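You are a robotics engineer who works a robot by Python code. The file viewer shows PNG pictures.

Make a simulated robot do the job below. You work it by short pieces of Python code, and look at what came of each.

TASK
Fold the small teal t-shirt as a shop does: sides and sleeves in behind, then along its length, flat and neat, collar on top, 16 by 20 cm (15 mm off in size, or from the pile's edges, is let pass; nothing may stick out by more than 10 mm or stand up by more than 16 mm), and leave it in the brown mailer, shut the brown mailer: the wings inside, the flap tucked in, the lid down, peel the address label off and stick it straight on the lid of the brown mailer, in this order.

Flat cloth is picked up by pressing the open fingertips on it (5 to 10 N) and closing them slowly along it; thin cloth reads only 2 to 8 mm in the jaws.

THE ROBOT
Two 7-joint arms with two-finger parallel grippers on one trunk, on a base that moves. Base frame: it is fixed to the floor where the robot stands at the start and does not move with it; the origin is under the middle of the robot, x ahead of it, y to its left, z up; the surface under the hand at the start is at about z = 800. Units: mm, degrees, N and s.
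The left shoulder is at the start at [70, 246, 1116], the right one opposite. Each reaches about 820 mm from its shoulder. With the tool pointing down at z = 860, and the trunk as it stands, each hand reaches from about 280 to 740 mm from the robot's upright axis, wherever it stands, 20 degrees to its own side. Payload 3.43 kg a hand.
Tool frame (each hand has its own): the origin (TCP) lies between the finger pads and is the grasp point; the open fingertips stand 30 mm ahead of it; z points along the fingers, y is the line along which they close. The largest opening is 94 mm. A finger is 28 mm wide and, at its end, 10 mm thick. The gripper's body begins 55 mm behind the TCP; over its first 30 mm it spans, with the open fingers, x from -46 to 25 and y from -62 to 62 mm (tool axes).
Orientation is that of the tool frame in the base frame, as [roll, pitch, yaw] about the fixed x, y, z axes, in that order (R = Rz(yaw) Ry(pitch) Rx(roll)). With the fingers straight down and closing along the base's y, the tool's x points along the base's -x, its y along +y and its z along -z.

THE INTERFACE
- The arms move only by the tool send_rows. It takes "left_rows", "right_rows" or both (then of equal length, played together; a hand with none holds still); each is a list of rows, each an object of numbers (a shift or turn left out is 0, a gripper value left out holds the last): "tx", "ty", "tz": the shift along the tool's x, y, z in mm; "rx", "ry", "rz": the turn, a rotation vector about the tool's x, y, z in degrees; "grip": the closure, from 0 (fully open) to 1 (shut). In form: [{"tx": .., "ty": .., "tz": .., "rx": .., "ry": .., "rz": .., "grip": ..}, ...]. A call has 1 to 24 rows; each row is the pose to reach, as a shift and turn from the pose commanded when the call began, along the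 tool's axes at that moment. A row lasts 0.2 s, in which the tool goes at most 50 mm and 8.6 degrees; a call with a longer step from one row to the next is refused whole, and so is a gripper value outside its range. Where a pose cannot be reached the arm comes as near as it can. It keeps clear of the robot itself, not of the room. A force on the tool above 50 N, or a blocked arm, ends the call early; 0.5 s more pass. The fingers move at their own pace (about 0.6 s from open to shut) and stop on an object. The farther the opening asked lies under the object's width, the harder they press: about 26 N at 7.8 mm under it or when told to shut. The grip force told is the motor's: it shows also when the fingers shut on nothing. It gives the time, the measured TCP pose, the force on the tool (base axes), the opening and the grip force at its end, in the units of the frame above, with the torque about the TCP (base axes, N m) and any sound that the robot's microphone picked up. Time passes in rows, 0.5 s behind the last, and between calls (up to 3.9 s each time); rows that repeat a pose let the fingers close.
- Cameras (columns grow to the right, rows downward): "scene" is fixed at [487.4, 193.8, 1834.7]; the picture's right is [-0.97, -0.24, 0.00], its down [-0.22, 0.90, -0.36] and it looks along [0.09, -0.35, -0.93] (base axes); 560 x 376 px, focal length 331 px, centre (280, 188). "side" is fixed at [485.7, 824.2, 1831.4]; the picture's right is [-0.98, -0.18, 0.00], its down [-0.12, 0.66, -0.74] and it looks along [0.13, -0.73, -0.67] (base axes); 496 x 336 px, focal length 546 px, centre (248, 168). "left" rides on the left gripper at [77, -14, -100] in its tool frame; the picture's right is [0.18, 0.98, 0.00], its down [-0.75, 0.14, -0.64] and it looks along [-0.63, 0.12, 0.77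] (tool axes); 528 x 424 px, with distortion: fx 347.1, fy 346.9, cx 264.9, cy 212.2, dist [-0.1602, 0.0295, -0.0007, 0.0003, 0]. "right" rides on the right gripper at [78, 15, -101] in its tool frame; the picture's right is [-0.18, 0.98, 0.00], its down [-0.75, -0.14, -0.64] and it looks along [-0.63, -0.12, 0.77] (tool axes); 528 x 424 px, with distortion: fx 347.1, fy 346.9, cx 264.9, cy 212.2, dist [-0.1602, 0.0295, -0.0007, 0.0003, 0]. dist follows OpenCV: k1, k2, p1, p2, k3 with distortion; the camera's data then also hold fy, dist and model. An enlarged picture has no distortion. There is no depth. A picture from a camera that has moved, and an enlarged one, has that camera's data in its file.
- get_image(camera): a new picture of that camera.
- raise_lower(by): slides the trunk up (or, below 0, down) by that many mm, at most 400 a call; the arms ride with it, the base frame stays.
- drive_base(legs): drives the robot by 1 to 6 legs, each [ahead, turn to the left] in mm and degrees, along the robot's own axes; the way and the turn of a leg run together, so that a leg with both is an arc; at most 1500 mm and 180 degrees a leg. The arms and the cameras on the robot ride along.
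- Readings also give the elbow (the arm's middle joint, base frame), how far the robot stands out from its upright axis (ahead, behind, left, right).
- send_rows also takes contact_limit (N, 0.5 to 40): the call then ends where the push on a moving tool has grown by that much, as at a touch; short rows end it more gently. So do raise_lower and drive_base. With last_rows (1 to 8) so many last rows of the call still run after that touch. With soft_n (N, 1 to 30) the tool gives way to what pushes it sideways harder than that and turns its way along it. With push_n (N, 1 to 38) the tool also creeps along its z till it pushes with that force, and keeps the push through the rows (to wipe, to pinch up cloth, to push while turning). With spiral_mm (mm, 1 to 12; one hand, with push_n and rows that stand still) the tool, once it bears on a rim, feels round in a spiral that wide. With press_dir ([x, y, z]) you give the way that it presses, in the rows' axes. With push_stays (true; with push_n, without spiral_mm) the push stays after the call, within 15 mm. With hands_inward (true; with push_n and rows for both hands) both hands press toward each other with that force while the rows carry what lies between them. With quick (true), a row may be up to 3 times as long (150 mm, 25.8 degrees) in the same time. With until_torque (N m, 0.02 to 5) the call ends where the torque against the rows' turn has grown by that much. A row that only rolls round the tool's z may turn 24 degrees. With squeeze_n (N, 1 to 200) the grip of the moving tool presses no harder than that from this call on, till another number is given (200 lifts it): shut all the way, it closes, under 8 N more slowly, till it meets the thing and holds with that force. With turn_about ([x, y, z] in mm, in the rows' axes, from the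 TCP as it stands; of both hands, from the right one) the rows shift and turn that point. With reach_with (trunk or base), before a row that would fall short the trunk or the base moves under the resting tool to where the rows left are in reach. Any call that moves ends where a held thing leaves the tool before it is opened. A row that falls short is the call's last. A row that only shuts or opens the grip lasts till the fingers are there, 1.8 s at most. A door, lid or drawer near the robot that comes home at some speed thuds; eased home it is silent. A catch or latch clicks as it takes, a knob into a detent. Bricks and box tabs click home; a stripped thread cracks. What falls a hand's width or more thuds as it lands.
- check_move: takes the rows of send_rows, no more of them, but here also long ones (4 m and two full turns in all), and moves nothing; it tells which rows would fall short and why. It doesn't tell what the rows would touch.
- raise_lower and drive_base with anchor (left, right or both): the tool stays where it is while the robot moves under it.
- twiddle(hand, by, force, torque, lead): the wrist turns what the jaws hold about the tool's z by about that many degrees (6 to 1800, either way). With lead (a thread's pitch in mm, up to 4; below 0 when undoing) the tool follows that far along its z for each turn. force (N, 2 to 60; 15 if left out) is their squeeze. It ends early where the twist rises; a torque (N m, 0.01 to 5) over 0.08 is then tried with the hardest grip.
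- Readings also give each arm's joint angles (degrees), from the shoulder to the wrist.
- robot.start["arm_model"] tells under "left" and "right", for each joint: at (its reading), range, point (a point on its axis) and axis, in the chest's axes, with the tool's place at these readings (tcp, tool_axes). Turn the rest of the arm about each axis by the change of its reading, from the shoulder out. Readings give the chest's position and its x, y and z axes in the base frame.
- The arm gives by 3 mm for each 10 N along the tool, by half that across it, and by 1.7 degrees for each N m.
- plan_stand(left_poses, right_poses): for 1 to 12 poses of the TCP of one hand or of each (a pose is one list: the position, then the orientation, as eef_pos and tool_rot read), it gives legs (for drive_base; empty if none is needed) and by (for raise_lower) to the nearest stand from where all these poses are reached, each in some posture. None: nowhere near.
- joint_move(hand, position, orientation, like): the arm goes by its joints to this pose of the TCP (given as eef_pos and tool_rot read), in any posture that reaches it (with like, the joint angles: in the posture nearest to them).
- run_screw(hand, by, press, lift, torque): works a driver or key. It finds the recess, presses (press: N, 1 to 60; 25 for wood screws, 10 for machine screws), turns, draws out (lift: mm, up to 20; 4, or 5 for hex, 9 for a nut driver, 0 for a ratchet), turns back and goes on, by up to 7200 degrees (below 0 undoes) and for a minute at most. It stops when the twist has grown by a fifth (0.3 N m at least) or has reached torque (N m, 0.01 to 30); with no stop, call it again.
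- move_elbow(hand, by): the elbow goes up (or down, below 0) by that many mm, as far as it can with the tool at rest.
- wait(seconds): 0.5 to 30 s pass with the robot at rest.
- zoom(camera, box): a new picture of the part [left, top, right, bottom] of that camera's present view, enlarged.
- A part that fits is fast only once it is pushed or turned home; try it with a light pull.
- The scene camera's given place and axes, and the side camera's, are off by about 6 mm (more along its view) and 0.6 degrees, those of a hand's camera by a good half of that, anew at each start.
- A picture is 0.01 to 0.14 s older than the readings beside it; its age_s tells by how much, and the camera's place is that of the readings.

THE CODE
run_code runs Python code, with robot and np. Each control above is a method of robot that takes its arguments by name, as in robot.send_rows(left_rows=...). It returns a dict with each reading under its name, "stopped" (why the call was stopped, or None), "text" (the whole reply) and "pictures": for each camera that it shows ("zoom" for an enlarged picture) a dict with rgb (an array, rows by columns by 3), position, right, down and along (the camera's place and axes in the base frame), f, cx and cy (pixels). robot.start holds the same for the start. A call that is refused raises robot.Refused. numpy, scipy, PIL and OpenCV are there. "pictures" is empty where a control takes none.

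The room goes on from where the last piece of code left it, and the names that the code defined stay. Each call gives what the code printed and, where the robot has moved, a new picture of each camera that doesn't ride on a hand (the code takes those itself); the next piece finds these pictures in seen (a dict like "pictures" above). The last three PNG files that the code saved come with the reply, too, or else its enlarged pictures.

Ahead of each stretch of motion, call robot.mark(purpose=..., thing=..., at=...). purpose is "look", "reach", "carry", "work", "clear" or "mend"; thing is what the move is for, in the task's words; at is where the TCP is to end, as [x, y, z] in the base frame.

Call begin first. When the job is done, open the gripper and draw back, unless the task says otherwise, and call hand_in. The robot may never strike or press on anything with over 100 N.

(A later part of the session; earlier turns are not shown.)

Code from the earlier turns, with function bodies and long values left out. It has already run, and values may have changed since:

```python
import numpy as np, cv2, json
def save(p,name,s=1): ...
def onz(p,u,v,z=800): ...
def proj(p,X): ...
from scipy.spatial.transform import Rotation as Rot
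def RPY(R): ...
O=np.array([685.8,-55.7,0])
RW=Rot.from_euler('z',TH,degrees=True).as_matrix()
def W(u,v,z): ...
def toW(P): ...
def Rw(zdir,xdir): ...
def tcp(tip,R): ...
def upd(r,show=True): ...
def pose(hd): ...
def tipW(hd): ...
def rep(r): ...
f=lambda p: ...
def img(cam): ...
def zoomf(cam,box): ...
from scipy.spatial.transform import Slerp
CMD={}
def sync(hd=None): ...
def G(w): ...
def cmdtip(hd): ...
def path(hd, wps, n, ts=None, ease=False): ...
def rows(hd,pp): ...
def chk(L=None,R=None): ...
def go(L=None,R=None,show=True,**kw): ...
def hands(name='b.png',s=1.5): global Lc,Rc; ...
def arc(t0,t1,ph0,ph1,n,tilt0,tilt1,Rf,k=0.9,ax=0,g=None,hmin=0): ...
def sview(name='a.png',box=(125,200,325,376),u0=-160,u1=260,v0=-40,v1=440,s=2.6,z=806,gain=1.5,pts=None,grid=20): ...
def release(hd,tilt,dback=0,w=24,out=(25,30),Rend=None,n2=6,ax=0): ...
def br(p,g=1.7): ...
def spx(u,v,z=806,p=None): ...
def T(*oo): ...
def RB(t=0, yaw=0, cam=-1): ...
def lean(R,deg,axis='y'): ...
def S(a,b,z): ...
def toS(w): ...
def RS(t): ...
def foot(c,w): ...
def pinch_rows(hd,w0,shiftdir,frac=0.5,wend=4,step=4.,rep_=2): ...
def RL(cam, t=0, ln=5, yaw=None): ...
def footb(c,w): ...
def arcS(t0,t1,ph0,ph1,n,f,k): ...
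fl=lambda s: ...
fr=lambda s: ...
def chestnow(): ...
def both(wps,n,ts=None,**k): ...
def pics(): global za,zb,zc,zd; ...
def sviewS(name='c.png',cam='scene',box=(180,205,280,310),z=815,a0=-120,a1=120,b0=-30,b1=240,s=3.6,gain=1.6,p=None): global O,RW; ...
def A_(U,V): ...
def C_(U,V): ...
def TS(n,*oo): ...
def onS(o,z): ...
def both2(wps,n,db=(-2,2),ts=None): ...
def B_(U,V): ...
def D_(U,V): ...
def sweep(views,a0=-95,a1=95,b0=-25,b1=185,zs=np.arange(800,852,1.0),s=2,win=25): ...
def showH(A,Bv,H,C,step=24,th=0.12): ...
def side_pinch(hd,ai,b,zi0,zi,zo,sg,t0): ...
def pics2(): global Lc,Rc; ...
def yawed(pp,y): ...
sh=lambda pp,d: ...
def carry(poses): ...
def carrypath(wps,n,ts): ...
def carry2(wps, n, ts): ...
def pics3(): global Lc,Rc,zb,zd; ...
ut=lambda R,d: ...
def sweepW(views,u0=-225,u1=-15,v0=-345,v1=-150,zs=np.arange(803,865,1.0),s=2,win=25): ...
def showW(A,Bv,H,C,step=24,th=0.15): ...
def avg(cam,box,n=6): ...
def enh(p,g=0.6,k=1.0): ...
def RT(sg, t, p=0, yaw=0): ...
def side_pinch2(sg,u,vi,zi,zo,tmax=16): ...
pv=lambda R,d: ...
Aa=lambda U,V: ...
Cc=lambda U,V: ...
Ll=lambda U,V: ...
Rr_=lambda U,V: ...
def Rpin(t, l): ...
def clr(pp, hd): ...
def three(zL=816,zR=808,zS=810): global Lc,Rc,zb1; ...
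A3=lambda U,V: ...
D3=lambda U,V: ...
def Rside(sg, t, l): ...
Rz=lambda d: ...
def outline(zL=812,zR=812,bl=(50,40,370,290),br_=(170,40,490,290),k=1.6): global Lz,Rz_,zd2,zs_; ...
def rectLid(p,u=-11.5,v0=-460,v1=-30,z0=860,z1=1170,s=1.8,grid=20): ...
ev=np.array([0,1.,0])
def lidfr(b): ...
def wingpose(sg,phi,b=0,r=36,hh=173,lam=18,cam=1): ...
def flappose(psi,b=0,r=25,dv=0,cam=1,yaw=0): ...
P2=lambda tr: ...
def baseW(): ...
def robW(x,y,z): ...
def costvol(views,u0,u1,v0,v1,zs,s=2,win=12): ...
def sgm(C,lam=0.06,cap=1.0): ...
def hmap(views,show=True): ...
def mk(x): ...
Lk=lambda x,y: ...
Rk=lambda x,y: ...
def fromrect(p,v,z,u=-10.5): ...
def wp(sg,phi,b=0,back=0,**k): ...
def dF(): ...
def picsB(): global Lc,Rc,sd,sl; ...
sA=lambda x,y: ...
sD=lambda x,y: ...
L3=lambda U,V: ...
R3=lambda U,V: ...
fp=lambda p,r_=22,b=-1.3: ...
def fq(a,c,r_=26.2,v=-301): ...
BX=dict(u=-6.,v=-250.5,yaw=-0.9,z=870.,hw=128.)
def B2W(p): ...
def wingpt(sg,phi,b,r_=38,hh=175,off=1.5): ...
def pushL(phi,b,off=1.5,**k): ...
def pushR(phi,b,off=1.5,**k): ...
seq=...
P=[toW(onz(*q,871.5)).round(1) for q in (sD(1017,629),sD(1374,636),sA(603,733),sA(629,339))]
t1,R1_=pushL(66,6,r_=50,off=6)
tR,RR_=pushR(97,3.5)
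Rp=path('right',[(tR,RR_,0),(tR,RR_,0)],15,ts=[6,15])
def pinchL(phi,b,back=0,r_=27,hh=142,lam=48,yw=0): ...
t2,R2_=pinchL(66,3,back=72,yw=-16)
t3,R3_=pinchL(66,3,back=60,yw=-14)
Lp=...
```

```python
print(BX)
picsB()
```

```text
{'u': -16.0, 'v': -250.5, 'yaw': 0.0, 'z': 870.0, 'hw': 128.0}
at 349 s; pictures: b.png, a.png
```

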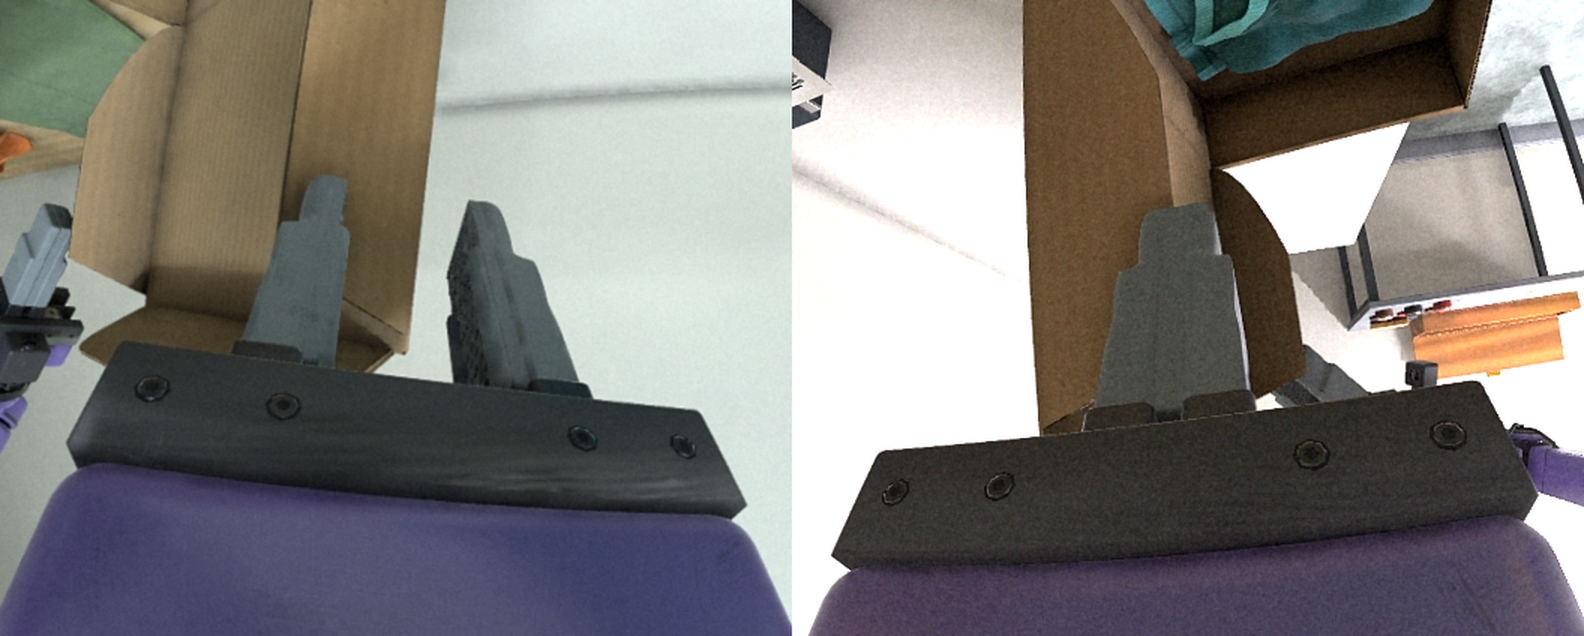

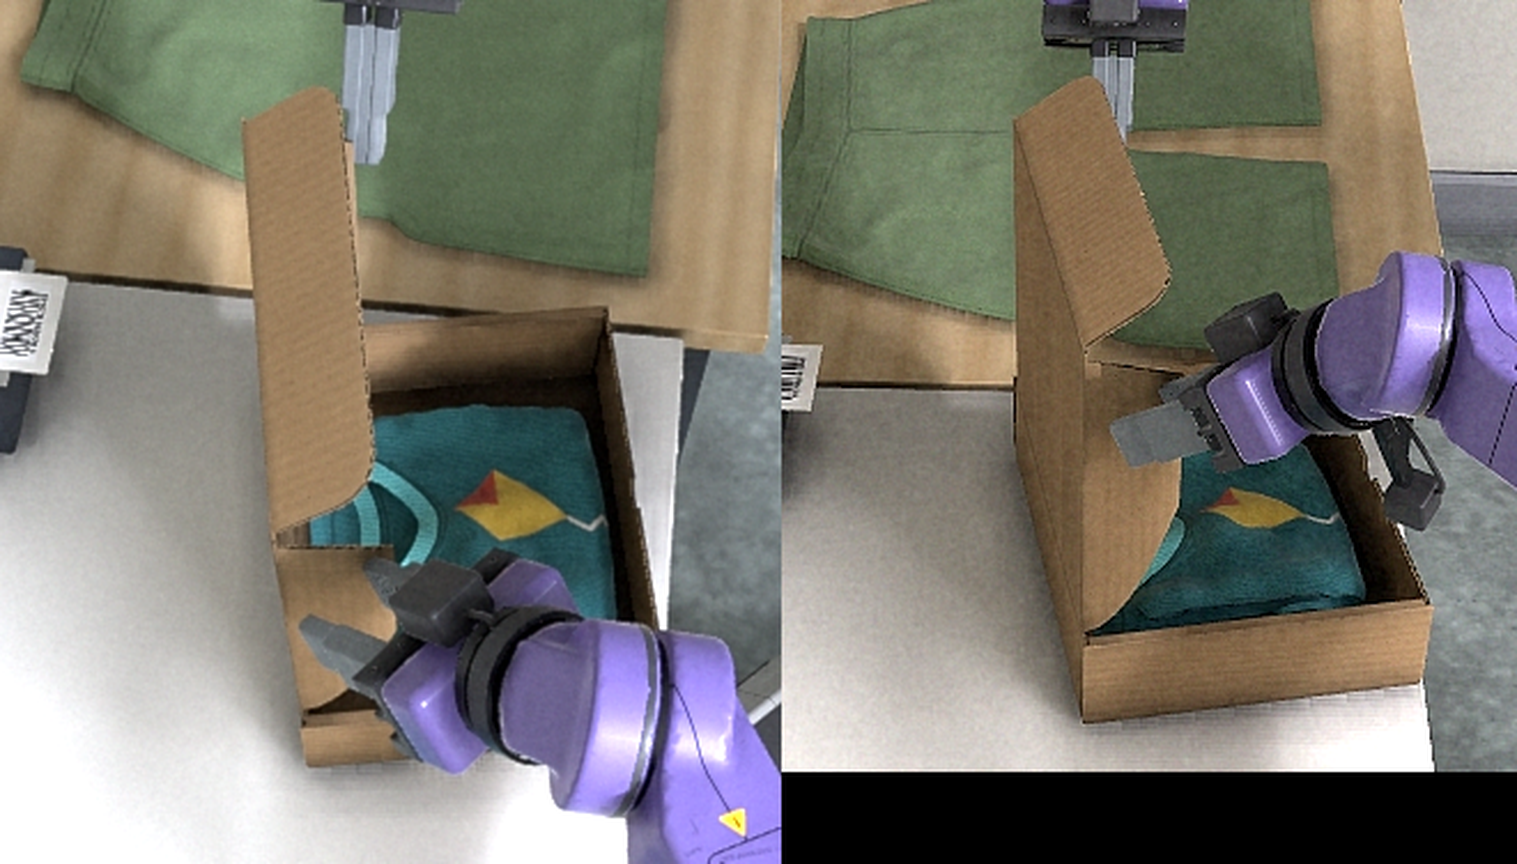

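```python
for nm,o,z in [('LR top',sD(1083,643),871.5),('LR top A',sA(302,725),871.5),('LF top',sD(1432,603),871.5),('RF top A',sA(608,308),871.5),('LR bot',sD(1083,722),800),('LF bot',sD(1422,683),800),('LR bot A',sA(307,767),800)]:
    print(nm,toW(onz(*o,z)).round(1))
T(sD(1083,643),sA(302,725))
print('lid top L');T(sD(1086,346),sA(273,540))
print('lid top R');T(sD(1014,122),sA(244,121))
for hd in('left','right'): print(hd,tipW(hd).round(1),(RW.T@pose(hd)[1]).round(2).T)
a=zoomf('scene',[225,90,335,205]);b=zoomf('side',[225,60,345,215])
save(enh(a) if False else br(a,1.6),'a.png',2.4);save(br(b,1.6),'b.png',2.6)
```

```text
LR top [-56.1 -99.2 871.5]
LR top A [-57.5 -98.6 871.5]
LF top [-276.  -143.6  871.5]
RF top A [-219.9 -415.6  871.5]
LR bot [ -56.8 -100.3  800. ]
LF bot [-277.6 -143.7  800. ]
LR bot A [-56.6 -97.9 800. ]
[-56.8 -98.6 871.9] [0.7, 0.7]
lid top L
[ -55.2 -106.4 1094. ] [0.1, 0.1]
lid top R
[  -2.6 -363.8 1082.6] [0.1, 0.1]
left [ -91.4  -92.5 1049.5] [[-0.49  0.4  -0.78]
 [ 0.61  0.79  0.03]
 [ 0.62 -0.46 -0.63]]
right [ -64.9 -385.  1033.6] [[-0.01 -0.77 -0.64]
 [-1.    0.02 -0.  ]
 [ 0.01  0.64 -0.77]]
at 349 s; pictures: a.png, b.png
```

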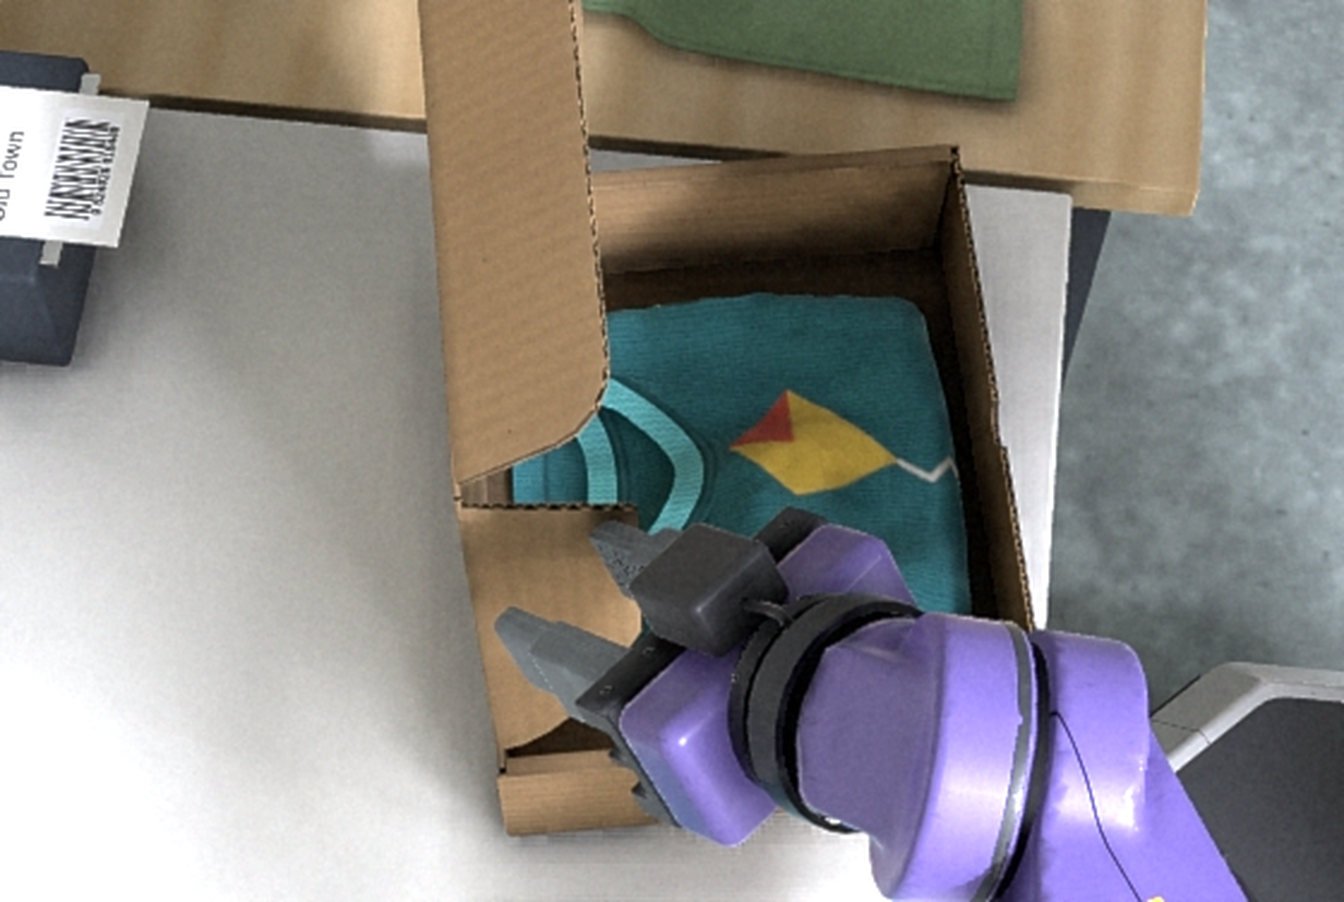

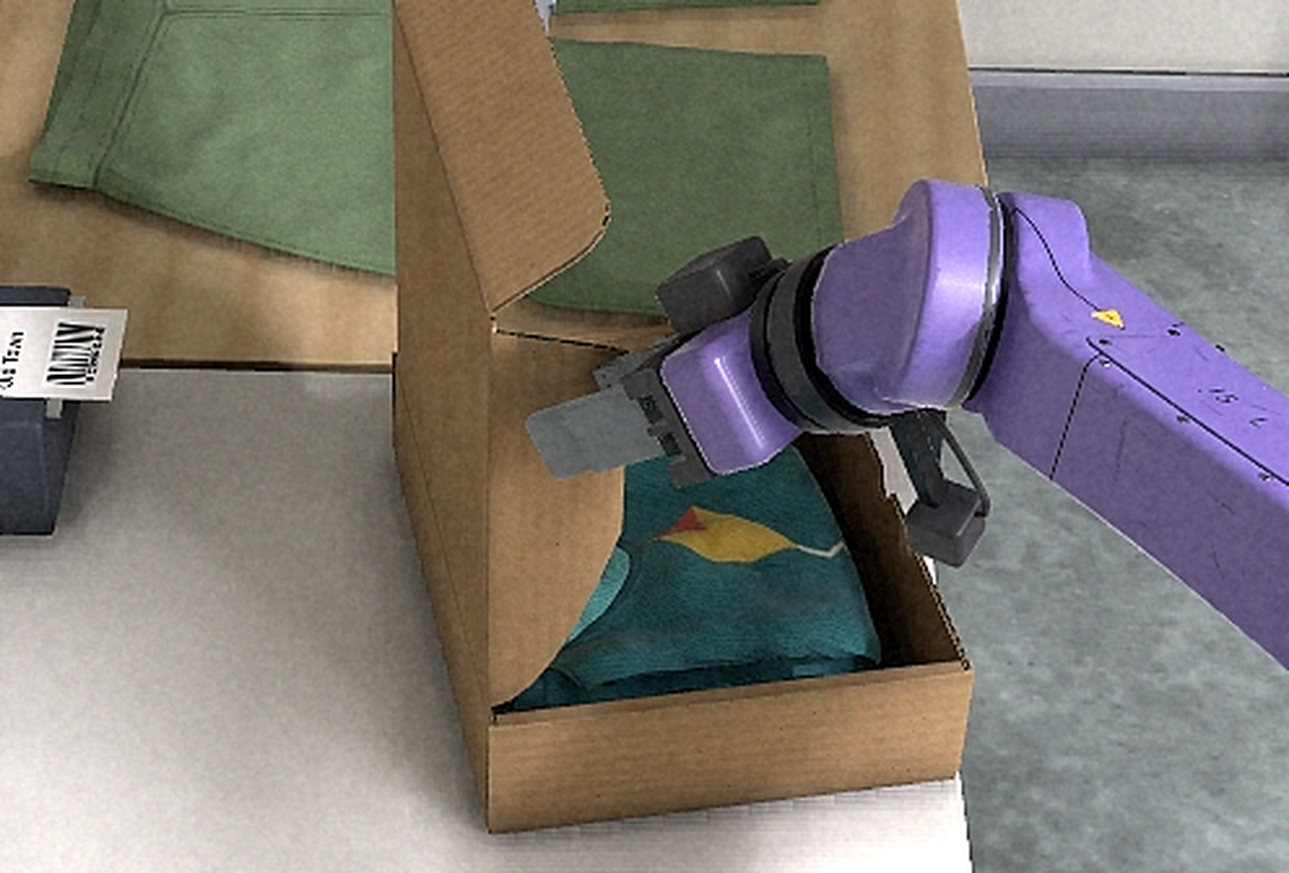

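```python
BX.update(u=-30.0,v=-235.6,yaw=11.6)
def W2B(p): return np.r_[(Rz(-BX['yaw'])@np.array([p[0]-BX['u'],p[1]-BX['v'],0]))[:2],p[2]]
def rectV(p,vb,u0,u1,z0,z1,s=4,name=None):
    us=u1-np.arange(int((u1-u0)*s))/s; zs=z1-np.arange(int((z1-z0)*s))/s
    Z,U=np.meshgrid(zs,us,indexing='ij')
    X=np.stack([U,np.full_like(U,vb),Z],-1)@Rz(BX['yaw']).T+[BX['u'],BX['v'],0]
    X=X@RW.T+O
    uv=proj(p,X).astype(np.float32)
    im=cv2.remap(np.ascontiguousarray(br(p,1.6)),uv[...,0],uv[...,1],cv2.INTER_CUBIC)
    ov=im.copy()
    for x in range(int(np.ceil(u0/20))*20,int(u1)+1,20):
        c=int((u1-x)*s);cv2.line(ov,(c,0),(c,im.shape[0]),(255,255,0),1);cv2.putText(im,str(x),(c+2,12),0,0.4,(255,0,0),1)
    for z in range(int(np.ceil((z0-870)/20))*20,int(z1-870)+1,20):
        r_=int((z1-870-z)*s);cv2.line(ov,(0,r_),(im.shape[1],r_),(255,255,0),1);cv2.putText(im,str(z),(2,r_-2),0,0.4,(255,0,0),1)
    return cv2.addWeighted(im,0.8,ov,0.2,0)
b=zoomf('side',[245,100,305,205])
save(rectV(b,129.5,-110,30,850,1110),'a.png',1)
print(W2B([-55.2,-106.4,1094]),W2B([-2.6,-363.8,1082.6]),W2B(tipW('right')))
```

```text
[   1.29397112  131.62828586 1094.        ] [ 1.06217235e+00 -1.31091082e+02  1.08260000e+03] [ -64.22274717 -139.33612134 1033.55163471]
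at 349 s; pictures: a.png
```

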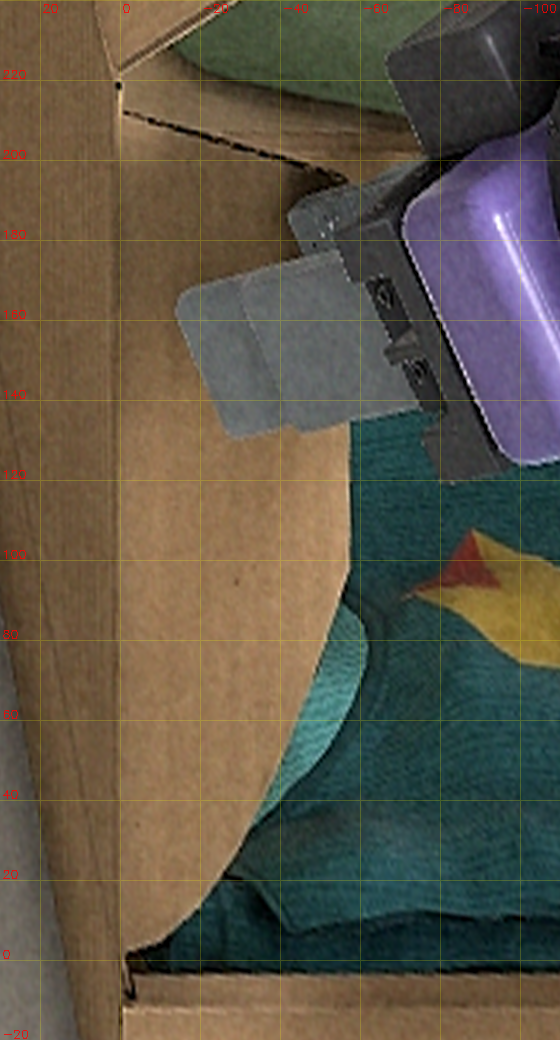

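```python
sync('left');sync('right')
zl=(RW.T@CMD['left'][1])[:,2]
p1=cmdtip('left')-26*zl
p2,R2=pinchL(63,0,back=64)
Rm=Slerp([0,1],Rot.from_matrix([CMD['left'][1],R2]))(0.3).as_matrix()
Lp=path('left',[(p1,Rm,42),(p2,R2,46)],7,ts=[4,7])
Rr0=Rz(4)@Rside(-1,0,40)
Rp=path('right',[(B2W([-60,-172,1037]),None,None),(np.array([-32,-428,1040.]),Rr0,None)],7,ts=[4,7])
for (t,R,g) in Lp:
    Rr=RW.T@R;w=(1-g)*94
    out=[]
    for sy in(-1,1):
        for sx in(-1,1):
            q=W2B(t+sy*(w/2+5)*Rr[:,1]+sx*14*Rr[:,0]);d=q[:2]-[0,128]
            out.append((round(np.hypot(*d)),round(np.degrees(np.arctan2(-d[0],d[1]))),round(q[2]-870)))
    print(t.round(0),round(w),out)
print([W2B(t).round(0) for t,_,_ in Rp])
chk(Lp,Rp)
```

```text
[ -94.  -87. 1057.] 36 [(45, 79, 197), (60, 69, 176), (41, 15, 198), (57, 23, 177)]
[ -98.  -83. 1062.] 38 [(49, 76, 202), (65, 67, 181), (47, 16, 203), (63, 23, 182)]
[-103.  -81. 1065.] 40 [(53, 75, 205), (69, 67, 184), (52, 18, 206), (69, 25, 185)]
[-108.  -80. 1066.] 42 [(58, 76, 206), (74, 69, 185), (56, 21, 207), (73, 27, 186)]
[-113.  -82. 1065.] 43 [(61, 78, 205), (78, 72, 184), (61, 26, 205), (78, 32, 184)]
[-120.  -85. 1061.] 45 [(65, 82, 201), (83, 76, 180), (66, 33, 201), (83, 38, 180)]
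[-128.  -90. 1055.] 46 [(71, 86, 195), (88, 81, 174), (71, 40, 195), (88, 45, 174)]
[array([ -65., -149., 1034.]), array([ -65., -158., 1035.]), array([ -63., -165., 1036.]), array([ -60., -172., 1037.]), array([ -56., -178., 1038.]), array([ -49., -183., 1039.]), array([ -41., -188., 1040.])]
left hand would fall short: row 5, 6, 7 (row 5: joint 4 at its end (1 is at the shoulder); short by 5.0 mm and 3.0 degrees; the last pose is in reach with the trunk moved by -200.0 mm; with reach_with the robot looks for a place from which the rows are in reach)
at 349 s; pictures: scene, side
```

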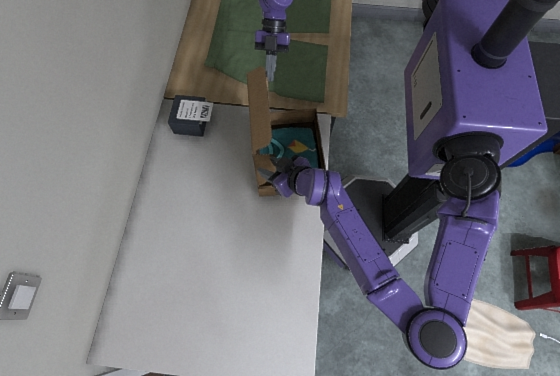

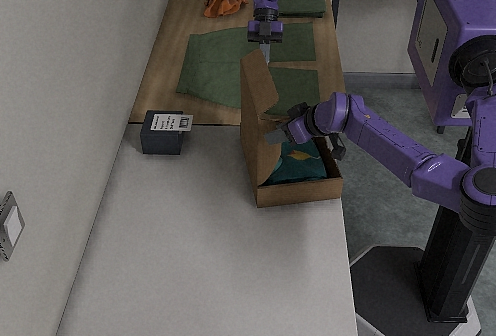

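```python
robot.mark(purpose="reach",thing="wings of the brown mailer",at=[float(x) for x in pose('left')[0]])
r=robot.drive_base(legs=[[-90,0]],anchor='both');upd(r,False);rep(r);print(r['text'][:600])
sync('left');sync('right')
print(baseW(),tipW('left').round(1),tipW('right').round(1))
picsB()
```

```text
t 351.3 stopped: None base [67.0, -399.8, 8.4] chest z 1253.3
  extra {'stops so far': 1}
  left tip [ -90.3  -92.7 1049.4] z [ 0.62 -0.46 -0.63] x [-0.49  0.4  -0.77] F [ 3.  -1.4 -1.4] w 34.6 gf 0.1 q [62, 65, 110, 118, -106, -48, 32] elb [-463.  249. 1194.]
  right tip [ -64.4 -384.9 1034.8] z [ 0.01  0.64 -0.77] x [-0.01 -0.77 -0.64] F [-1.7 -2.2  1.5] w 0.0 gf 17.4 q [101, 42, 64, 76, -19, -68, -56] elb [-361. -668. 1286.]
clock: 351.3
left_eef_pos: [589.4, -149.4, 1068.3]
left_tool_rot: [177.7, 50.8, 148.6]
left_ft_force: [3.2, -0.9, -1.4]
left_wrist_torque: [0.1, 0.18, 0.15]
left_grip_width: 34.6
left_finger_force: 0.1
left_joint angles: [62.0, 65.4, 109.9, 118.1, -106.3, -48.1, 31.7]
left_elbow: [192.0, 124.0, 1194.0]
right_eef_pos: [680.0, -465.0, 1057.8]
right_tool_rot: [-179.8, 39.9, -82.7]
right_ft_force: [-1.4, -2.4, 1.5]
right_wrist_torque: [0.1, -0.16, -0.09]
right_grip_width: 0.0
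right_finger_force: 17.4
right_joint angles: [101.1, 41.7, 64.3, 76.1, -18.7, -67.8, -56.3]
right_elbow: [425.0, -769.0, 12
(np.float64(-661.9915270403131), np.float64(-251.1682068392302), 0.09999999999999964) [ -90.3  -92.7 1049.4] [ -64.4 -384.9 1034.8]
at 351 s; pictures: scene, side, b.png, a.png
```

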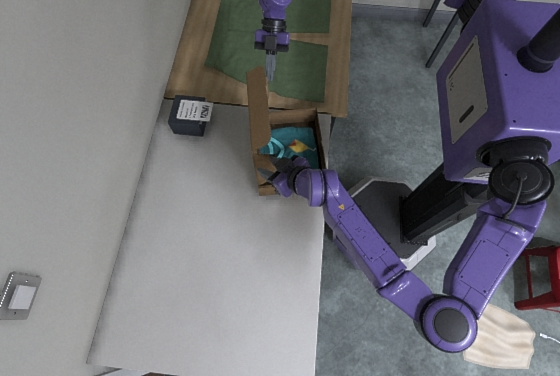

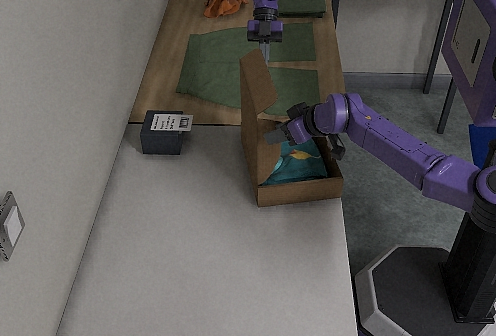

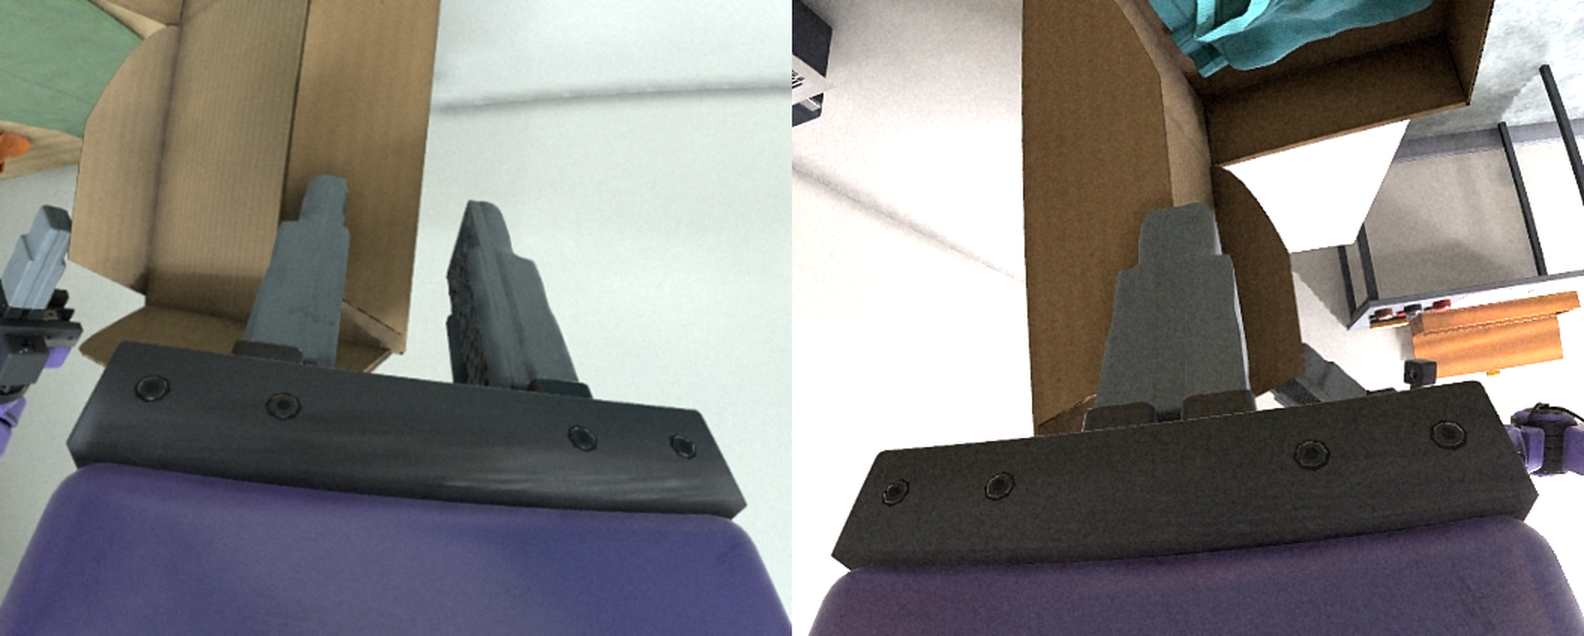

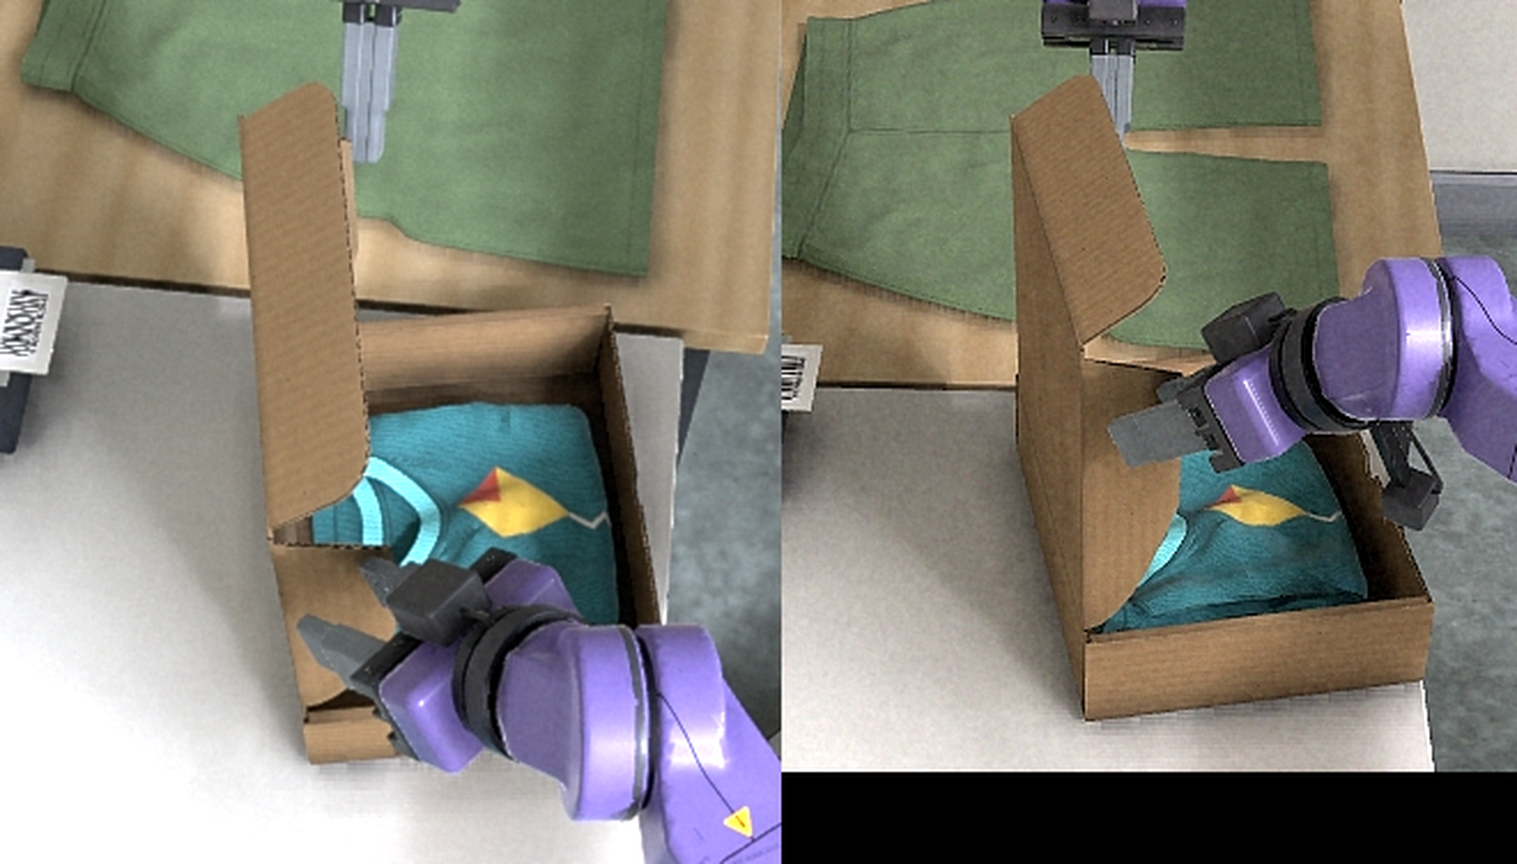

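```python
def fitbox(LR=None,LF=None,RF=None,RR=None,setit=True):
    mod={'LR':(1.5,139.5),'LF':(-222.5,139.5),'RF':(-222.5,-139.5),'RR':(1.5,-139.5)};A=[];Bq=[]
    for k,o in(('LR',LR),('LF',LF),('RF',RF),('RR',RR)):
        if o is None: continue
        for oo in (o if isinstance(o,list) else [o]):
            A.append(mod[k]);Bq.append(toW(onz(*oo[:3],oo[3] if len(oo)>3 else 871.5))[:2])
    A=np.array(A);Bq=np.array(Bq);a=A-A.mean(0);b=Bq-Bq.mean(0)
    th=np.degrees(np.arctan2((a[:,0]*b[:,1]-a[:,1]*b[:,0]).sum(),(a*b).sum()));R=Rz(th)[:2,:2];t=Bq.mean(0)-R@A.mean(0)
    print('box',t.round(1),round(th,1),'res',(A@R.T+t-Bq).round(1).tolist())
    if setit: BX.update(u=t[0],v=t[1],yaw=th)
fitbox(LR=[sD(1086,641),sA(305,722)],LF=sD(1434,601),RF=sA(611,306))
def corners(Lp):
    for (t,R,g) in Lp:
        Rr=RW.T@R;w=(1-g)*94;out=[]
        for sy in(-1,1):
            for sx in(-1,1):
                q=W2B(t+sy*(w/2+5)*Rr[:,1]+sx*14*Rr[:,0]);d=q[:2]-[0,128]
                out.append((round(np.hypot(*d)),round(np.degrees(np.arctan2(-d[0],d[1]))),round(q[2]-870)))
        print(t.round(0),round(w),out)
p1=cmdtip('left')+[-9,9,32]
p2,R2=pinchL(63,0,back=50);p2=p2+[0,0,32]
Rm=Slerp([0,1],Rot.from_matrix([CMD['left'][1],R2]))(0.35).as_matrix()
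Lp=path('left',[(p1,Rm,42),(p2,R2,48)],7,ts=[4,7])
Rp=path('right',[(B2W([-60,-172,1037]),None,None),(np.array([-32,-428,1040.]),Rr0,None)],7,ts=[4,7])
corners(Lp);chk(Lp,Rp)
```

```text
box [ -31.8 -237.5] 11.5 res [[-0.3, 0.6], [0.8, 0.2], [-0.3, 0.4], [-0.3, -1.2]]
[ -91.  -88. 1062.] 36 [(40, 79, 202), (55, 67, 181), (39, 8, 203), (55, 18, 182)]
[ -93.  -85. 1072.] 38 [(42, 76, 212), (58, 67, 191), (44, 8, 213), (60, 18, 192)]
[ -96.  -84. 1079.] 40 [(44, 76, 219), (61, 67, 198), (48, 10, 220), (63, 20, 199)]
[ -99.  -84. 1081.] 42 [(47, 77, 222), (64, 69, 200), (51, 13, 222), (67, 22, 201)]
[-104.  -85. 1081.] 44 [(50, 80, 222), (67, 73, 200), (54, 18, 222), (70, 27, 201)]
[-111.  -89. 1080.] 46 [(55, 85, 221), (72, 79, 200), (58, 26, 221), (74, 34, 200)]
[-119.  -95. 1077.] 48 [(62, 91, 218), (79, 85, 197), (62, 35, 218), (79, 41, 197)]
every row is in reach
at 351 s; pictures: scene, side
```

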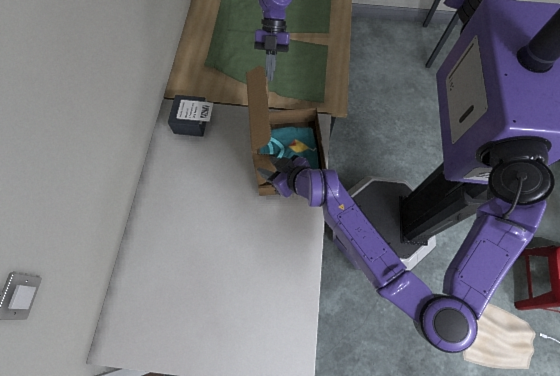

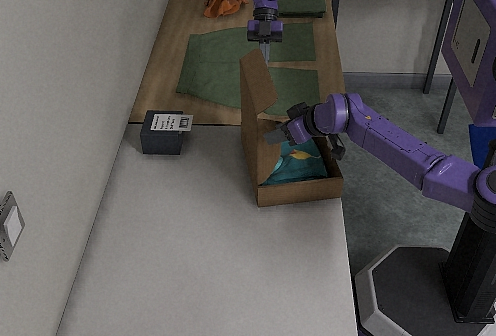

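```python
robot.mark(purpose="reach",thing="left wing of the brown mailer",at=[float(x) for x in tcp(W(*pinchL(63,0)[0]),R2)])
go(Lp,Rp);picsB()
```

```text
t 353.5 stopped: None base [67.0, -399.7, 8.4] chest z 1253.8
  extra {"left joints allow a turn about the tool's z of": [260.0, -100.0], "right joints allow a turn about the tool's z of": [260.0, -120.0], 'stops so far': 1}
  left tip [-119.   -95.  1077.5] z [ 0.72 -0.2  -0.67] x [-0.65  0.18 -0.74] F [ 3.6 -1.2 -1.4] w 48.4 gf 0.1 q [65, 62, 110, 129, -116, -78, 78] elb [-443.  238. 1196.]
  right tip [ -32.3 -427.7 1039.9] z [-0.04  0.64 -0.77] x [ 0.05 -0.77 -0.64] F [-1.2 -1.7  0.5] w 0.0 gf 18.1 q [97, 36, 67, 57, -9, -84, -63] elb [-343. -644. 1274.]
at 354 s; pictures: scene, side, b.png, a.png
```

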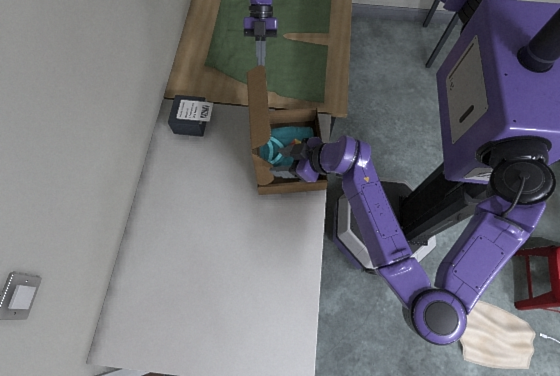

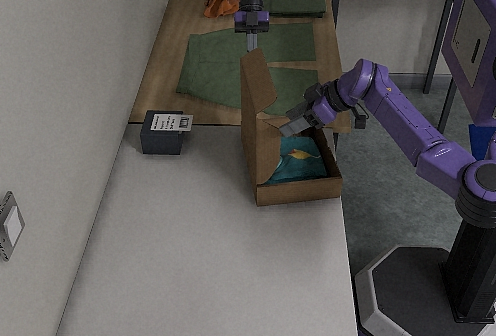

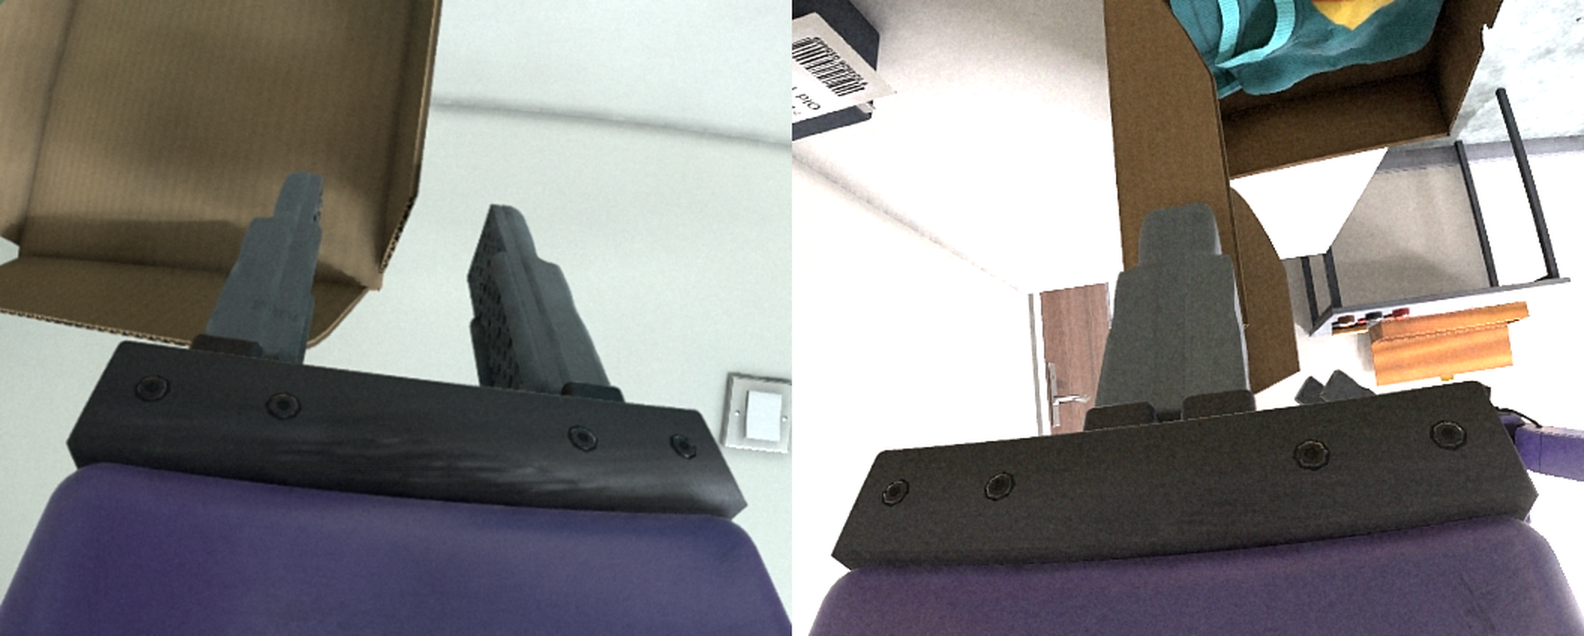

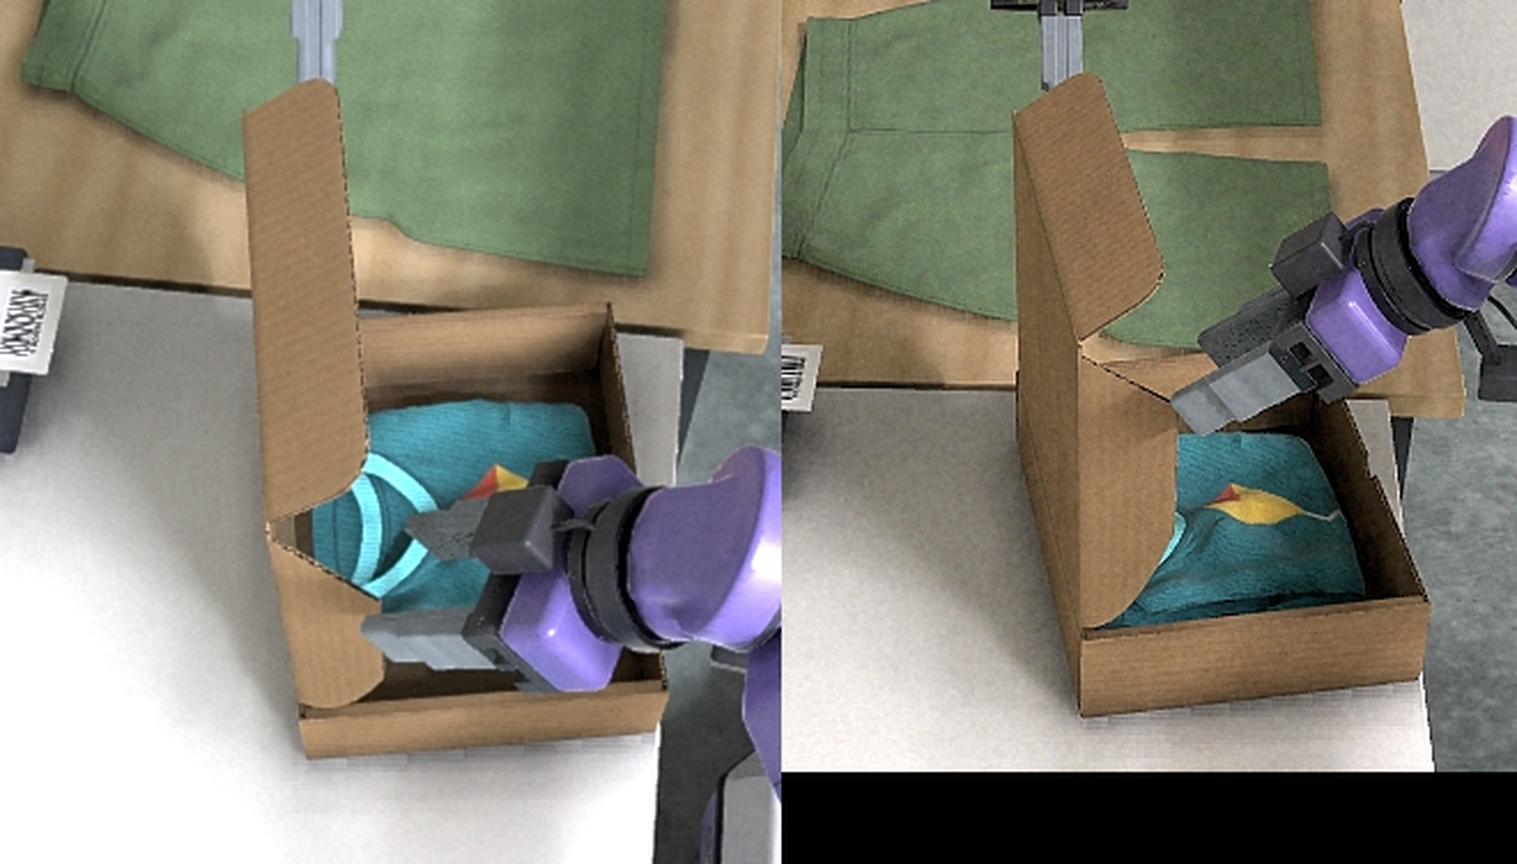

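```python
fitbox(LR=[sD(1081,640),sA(300,716)],LF=[sD(1428,598),sA(665,686)],RF=sA(611,303))
for nm,oo in [('wing top outer',(sA(381,601),sD(1171,402),L3(415,197))),('wing top crease',(sA(270,540),sD(1080,356),L3(382,274))),('lid top R',(sA(245,112),sD(1014,113)))]:
    print(nm,W2B(T(*oo)).round(1))
print(W2B(tipW('right')))
```

```text
box [ -29.1 -240.8] 11.2 res [[0.2, -1.8], [0.9, 0.6], [-0.5, 1.2], [-1.8, 0.8], [1.3, -0.9]]
[-106.2  -94.1 1064.7] [2.5, 2.6, 0.5]
wing top outer [ -47.3  158.9 1064.7]
[ -52.1 -111.5 1083.6] [0.2, 0.3, 0.2]
wing top crease [   2.4  131.3 1083.6]
[  -3.1 -365.4 1088.1] [0.4, 0.4]
lid top R [   1.4 -127.3 1088.1]
[ -39.39765504 -182.76332664 1039.8850805 ]
at 354 s; pictures: none, as the robot has not moved
```

```python
BX.update(u=-28.3,v=-239.2,yaw=11.2,hw=128.5)
pm,R2=pinchL(61,0,back=22);pe,_=pinchL(61,0)
Lp=path('left',[(pm+[0,0,6],R2,26),(pe,R2,18)],5,ts=[3,5])
corners(Lp)
if chk(Lp):
    go(Lp+[(pe,R2,G(8)),(pe,R2,G(3)),(pe,R2,G(3))]);picsB()
```

```text
[-111.  -96. 1061.] 41 [(57, 89, 201), (74, 82, 180), (57, 36, 201), (74, 42, 180)]
[-103.  -98. 1046.] 33 [(47, 88, 186), (65, 81, 165), (48, 34, 186), (65, 42, 165)]
[ -95. -100. 1033.] 26 [(38, 88, 173), (56, 79, 152), (39, 33, 173), (56, 42, 152)]
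[ -87. -102. 1021.] 22 [(30, 92, 162), (47, 80, 141), (31, 28, 162), (48, 41, 141)]
[ -79. -105. 1012.] 18 [(22, 98, 152), (39, 81, 132), (23, 22, 152), (39, 39, 132)]
every row is in reach
t 355.9 stopped: None base [67.0, -399.7, 8.4] chest z 1253.7
  extra {'left_mean force': [3.58, -1.09, -0.88], 'right_mean force': [-0.67, -1.87, 0.22], "left joints allow a turn about the tool's z of": [320.0, -120.0], 'stops so far': 1}
  left tip [ -78.5 -104.9 1012. ] z [ 0.71 -0.22 -0.67] x [-0.64  0.2  -0.74] F [ 3.3 -1.7 -0.9] w 6.9 gf 20.0 q [60, 55, 106, 118, -127, -66, 71] elb [-428.  219. 1168.]
  right tip [ -32.2 -427.8 1039.9] z [-0.04  0.64 -0.77] x [ 0.05 -0.77 -0.64] F [-1.2 -1.9  0.3] w 0.0 gf 17.3 q [97, 36, 67, 57, -9, -84, -63] elb [-343. -644. 1274.]
at 356 s; pictures: scene, side, b.png, a.png
```

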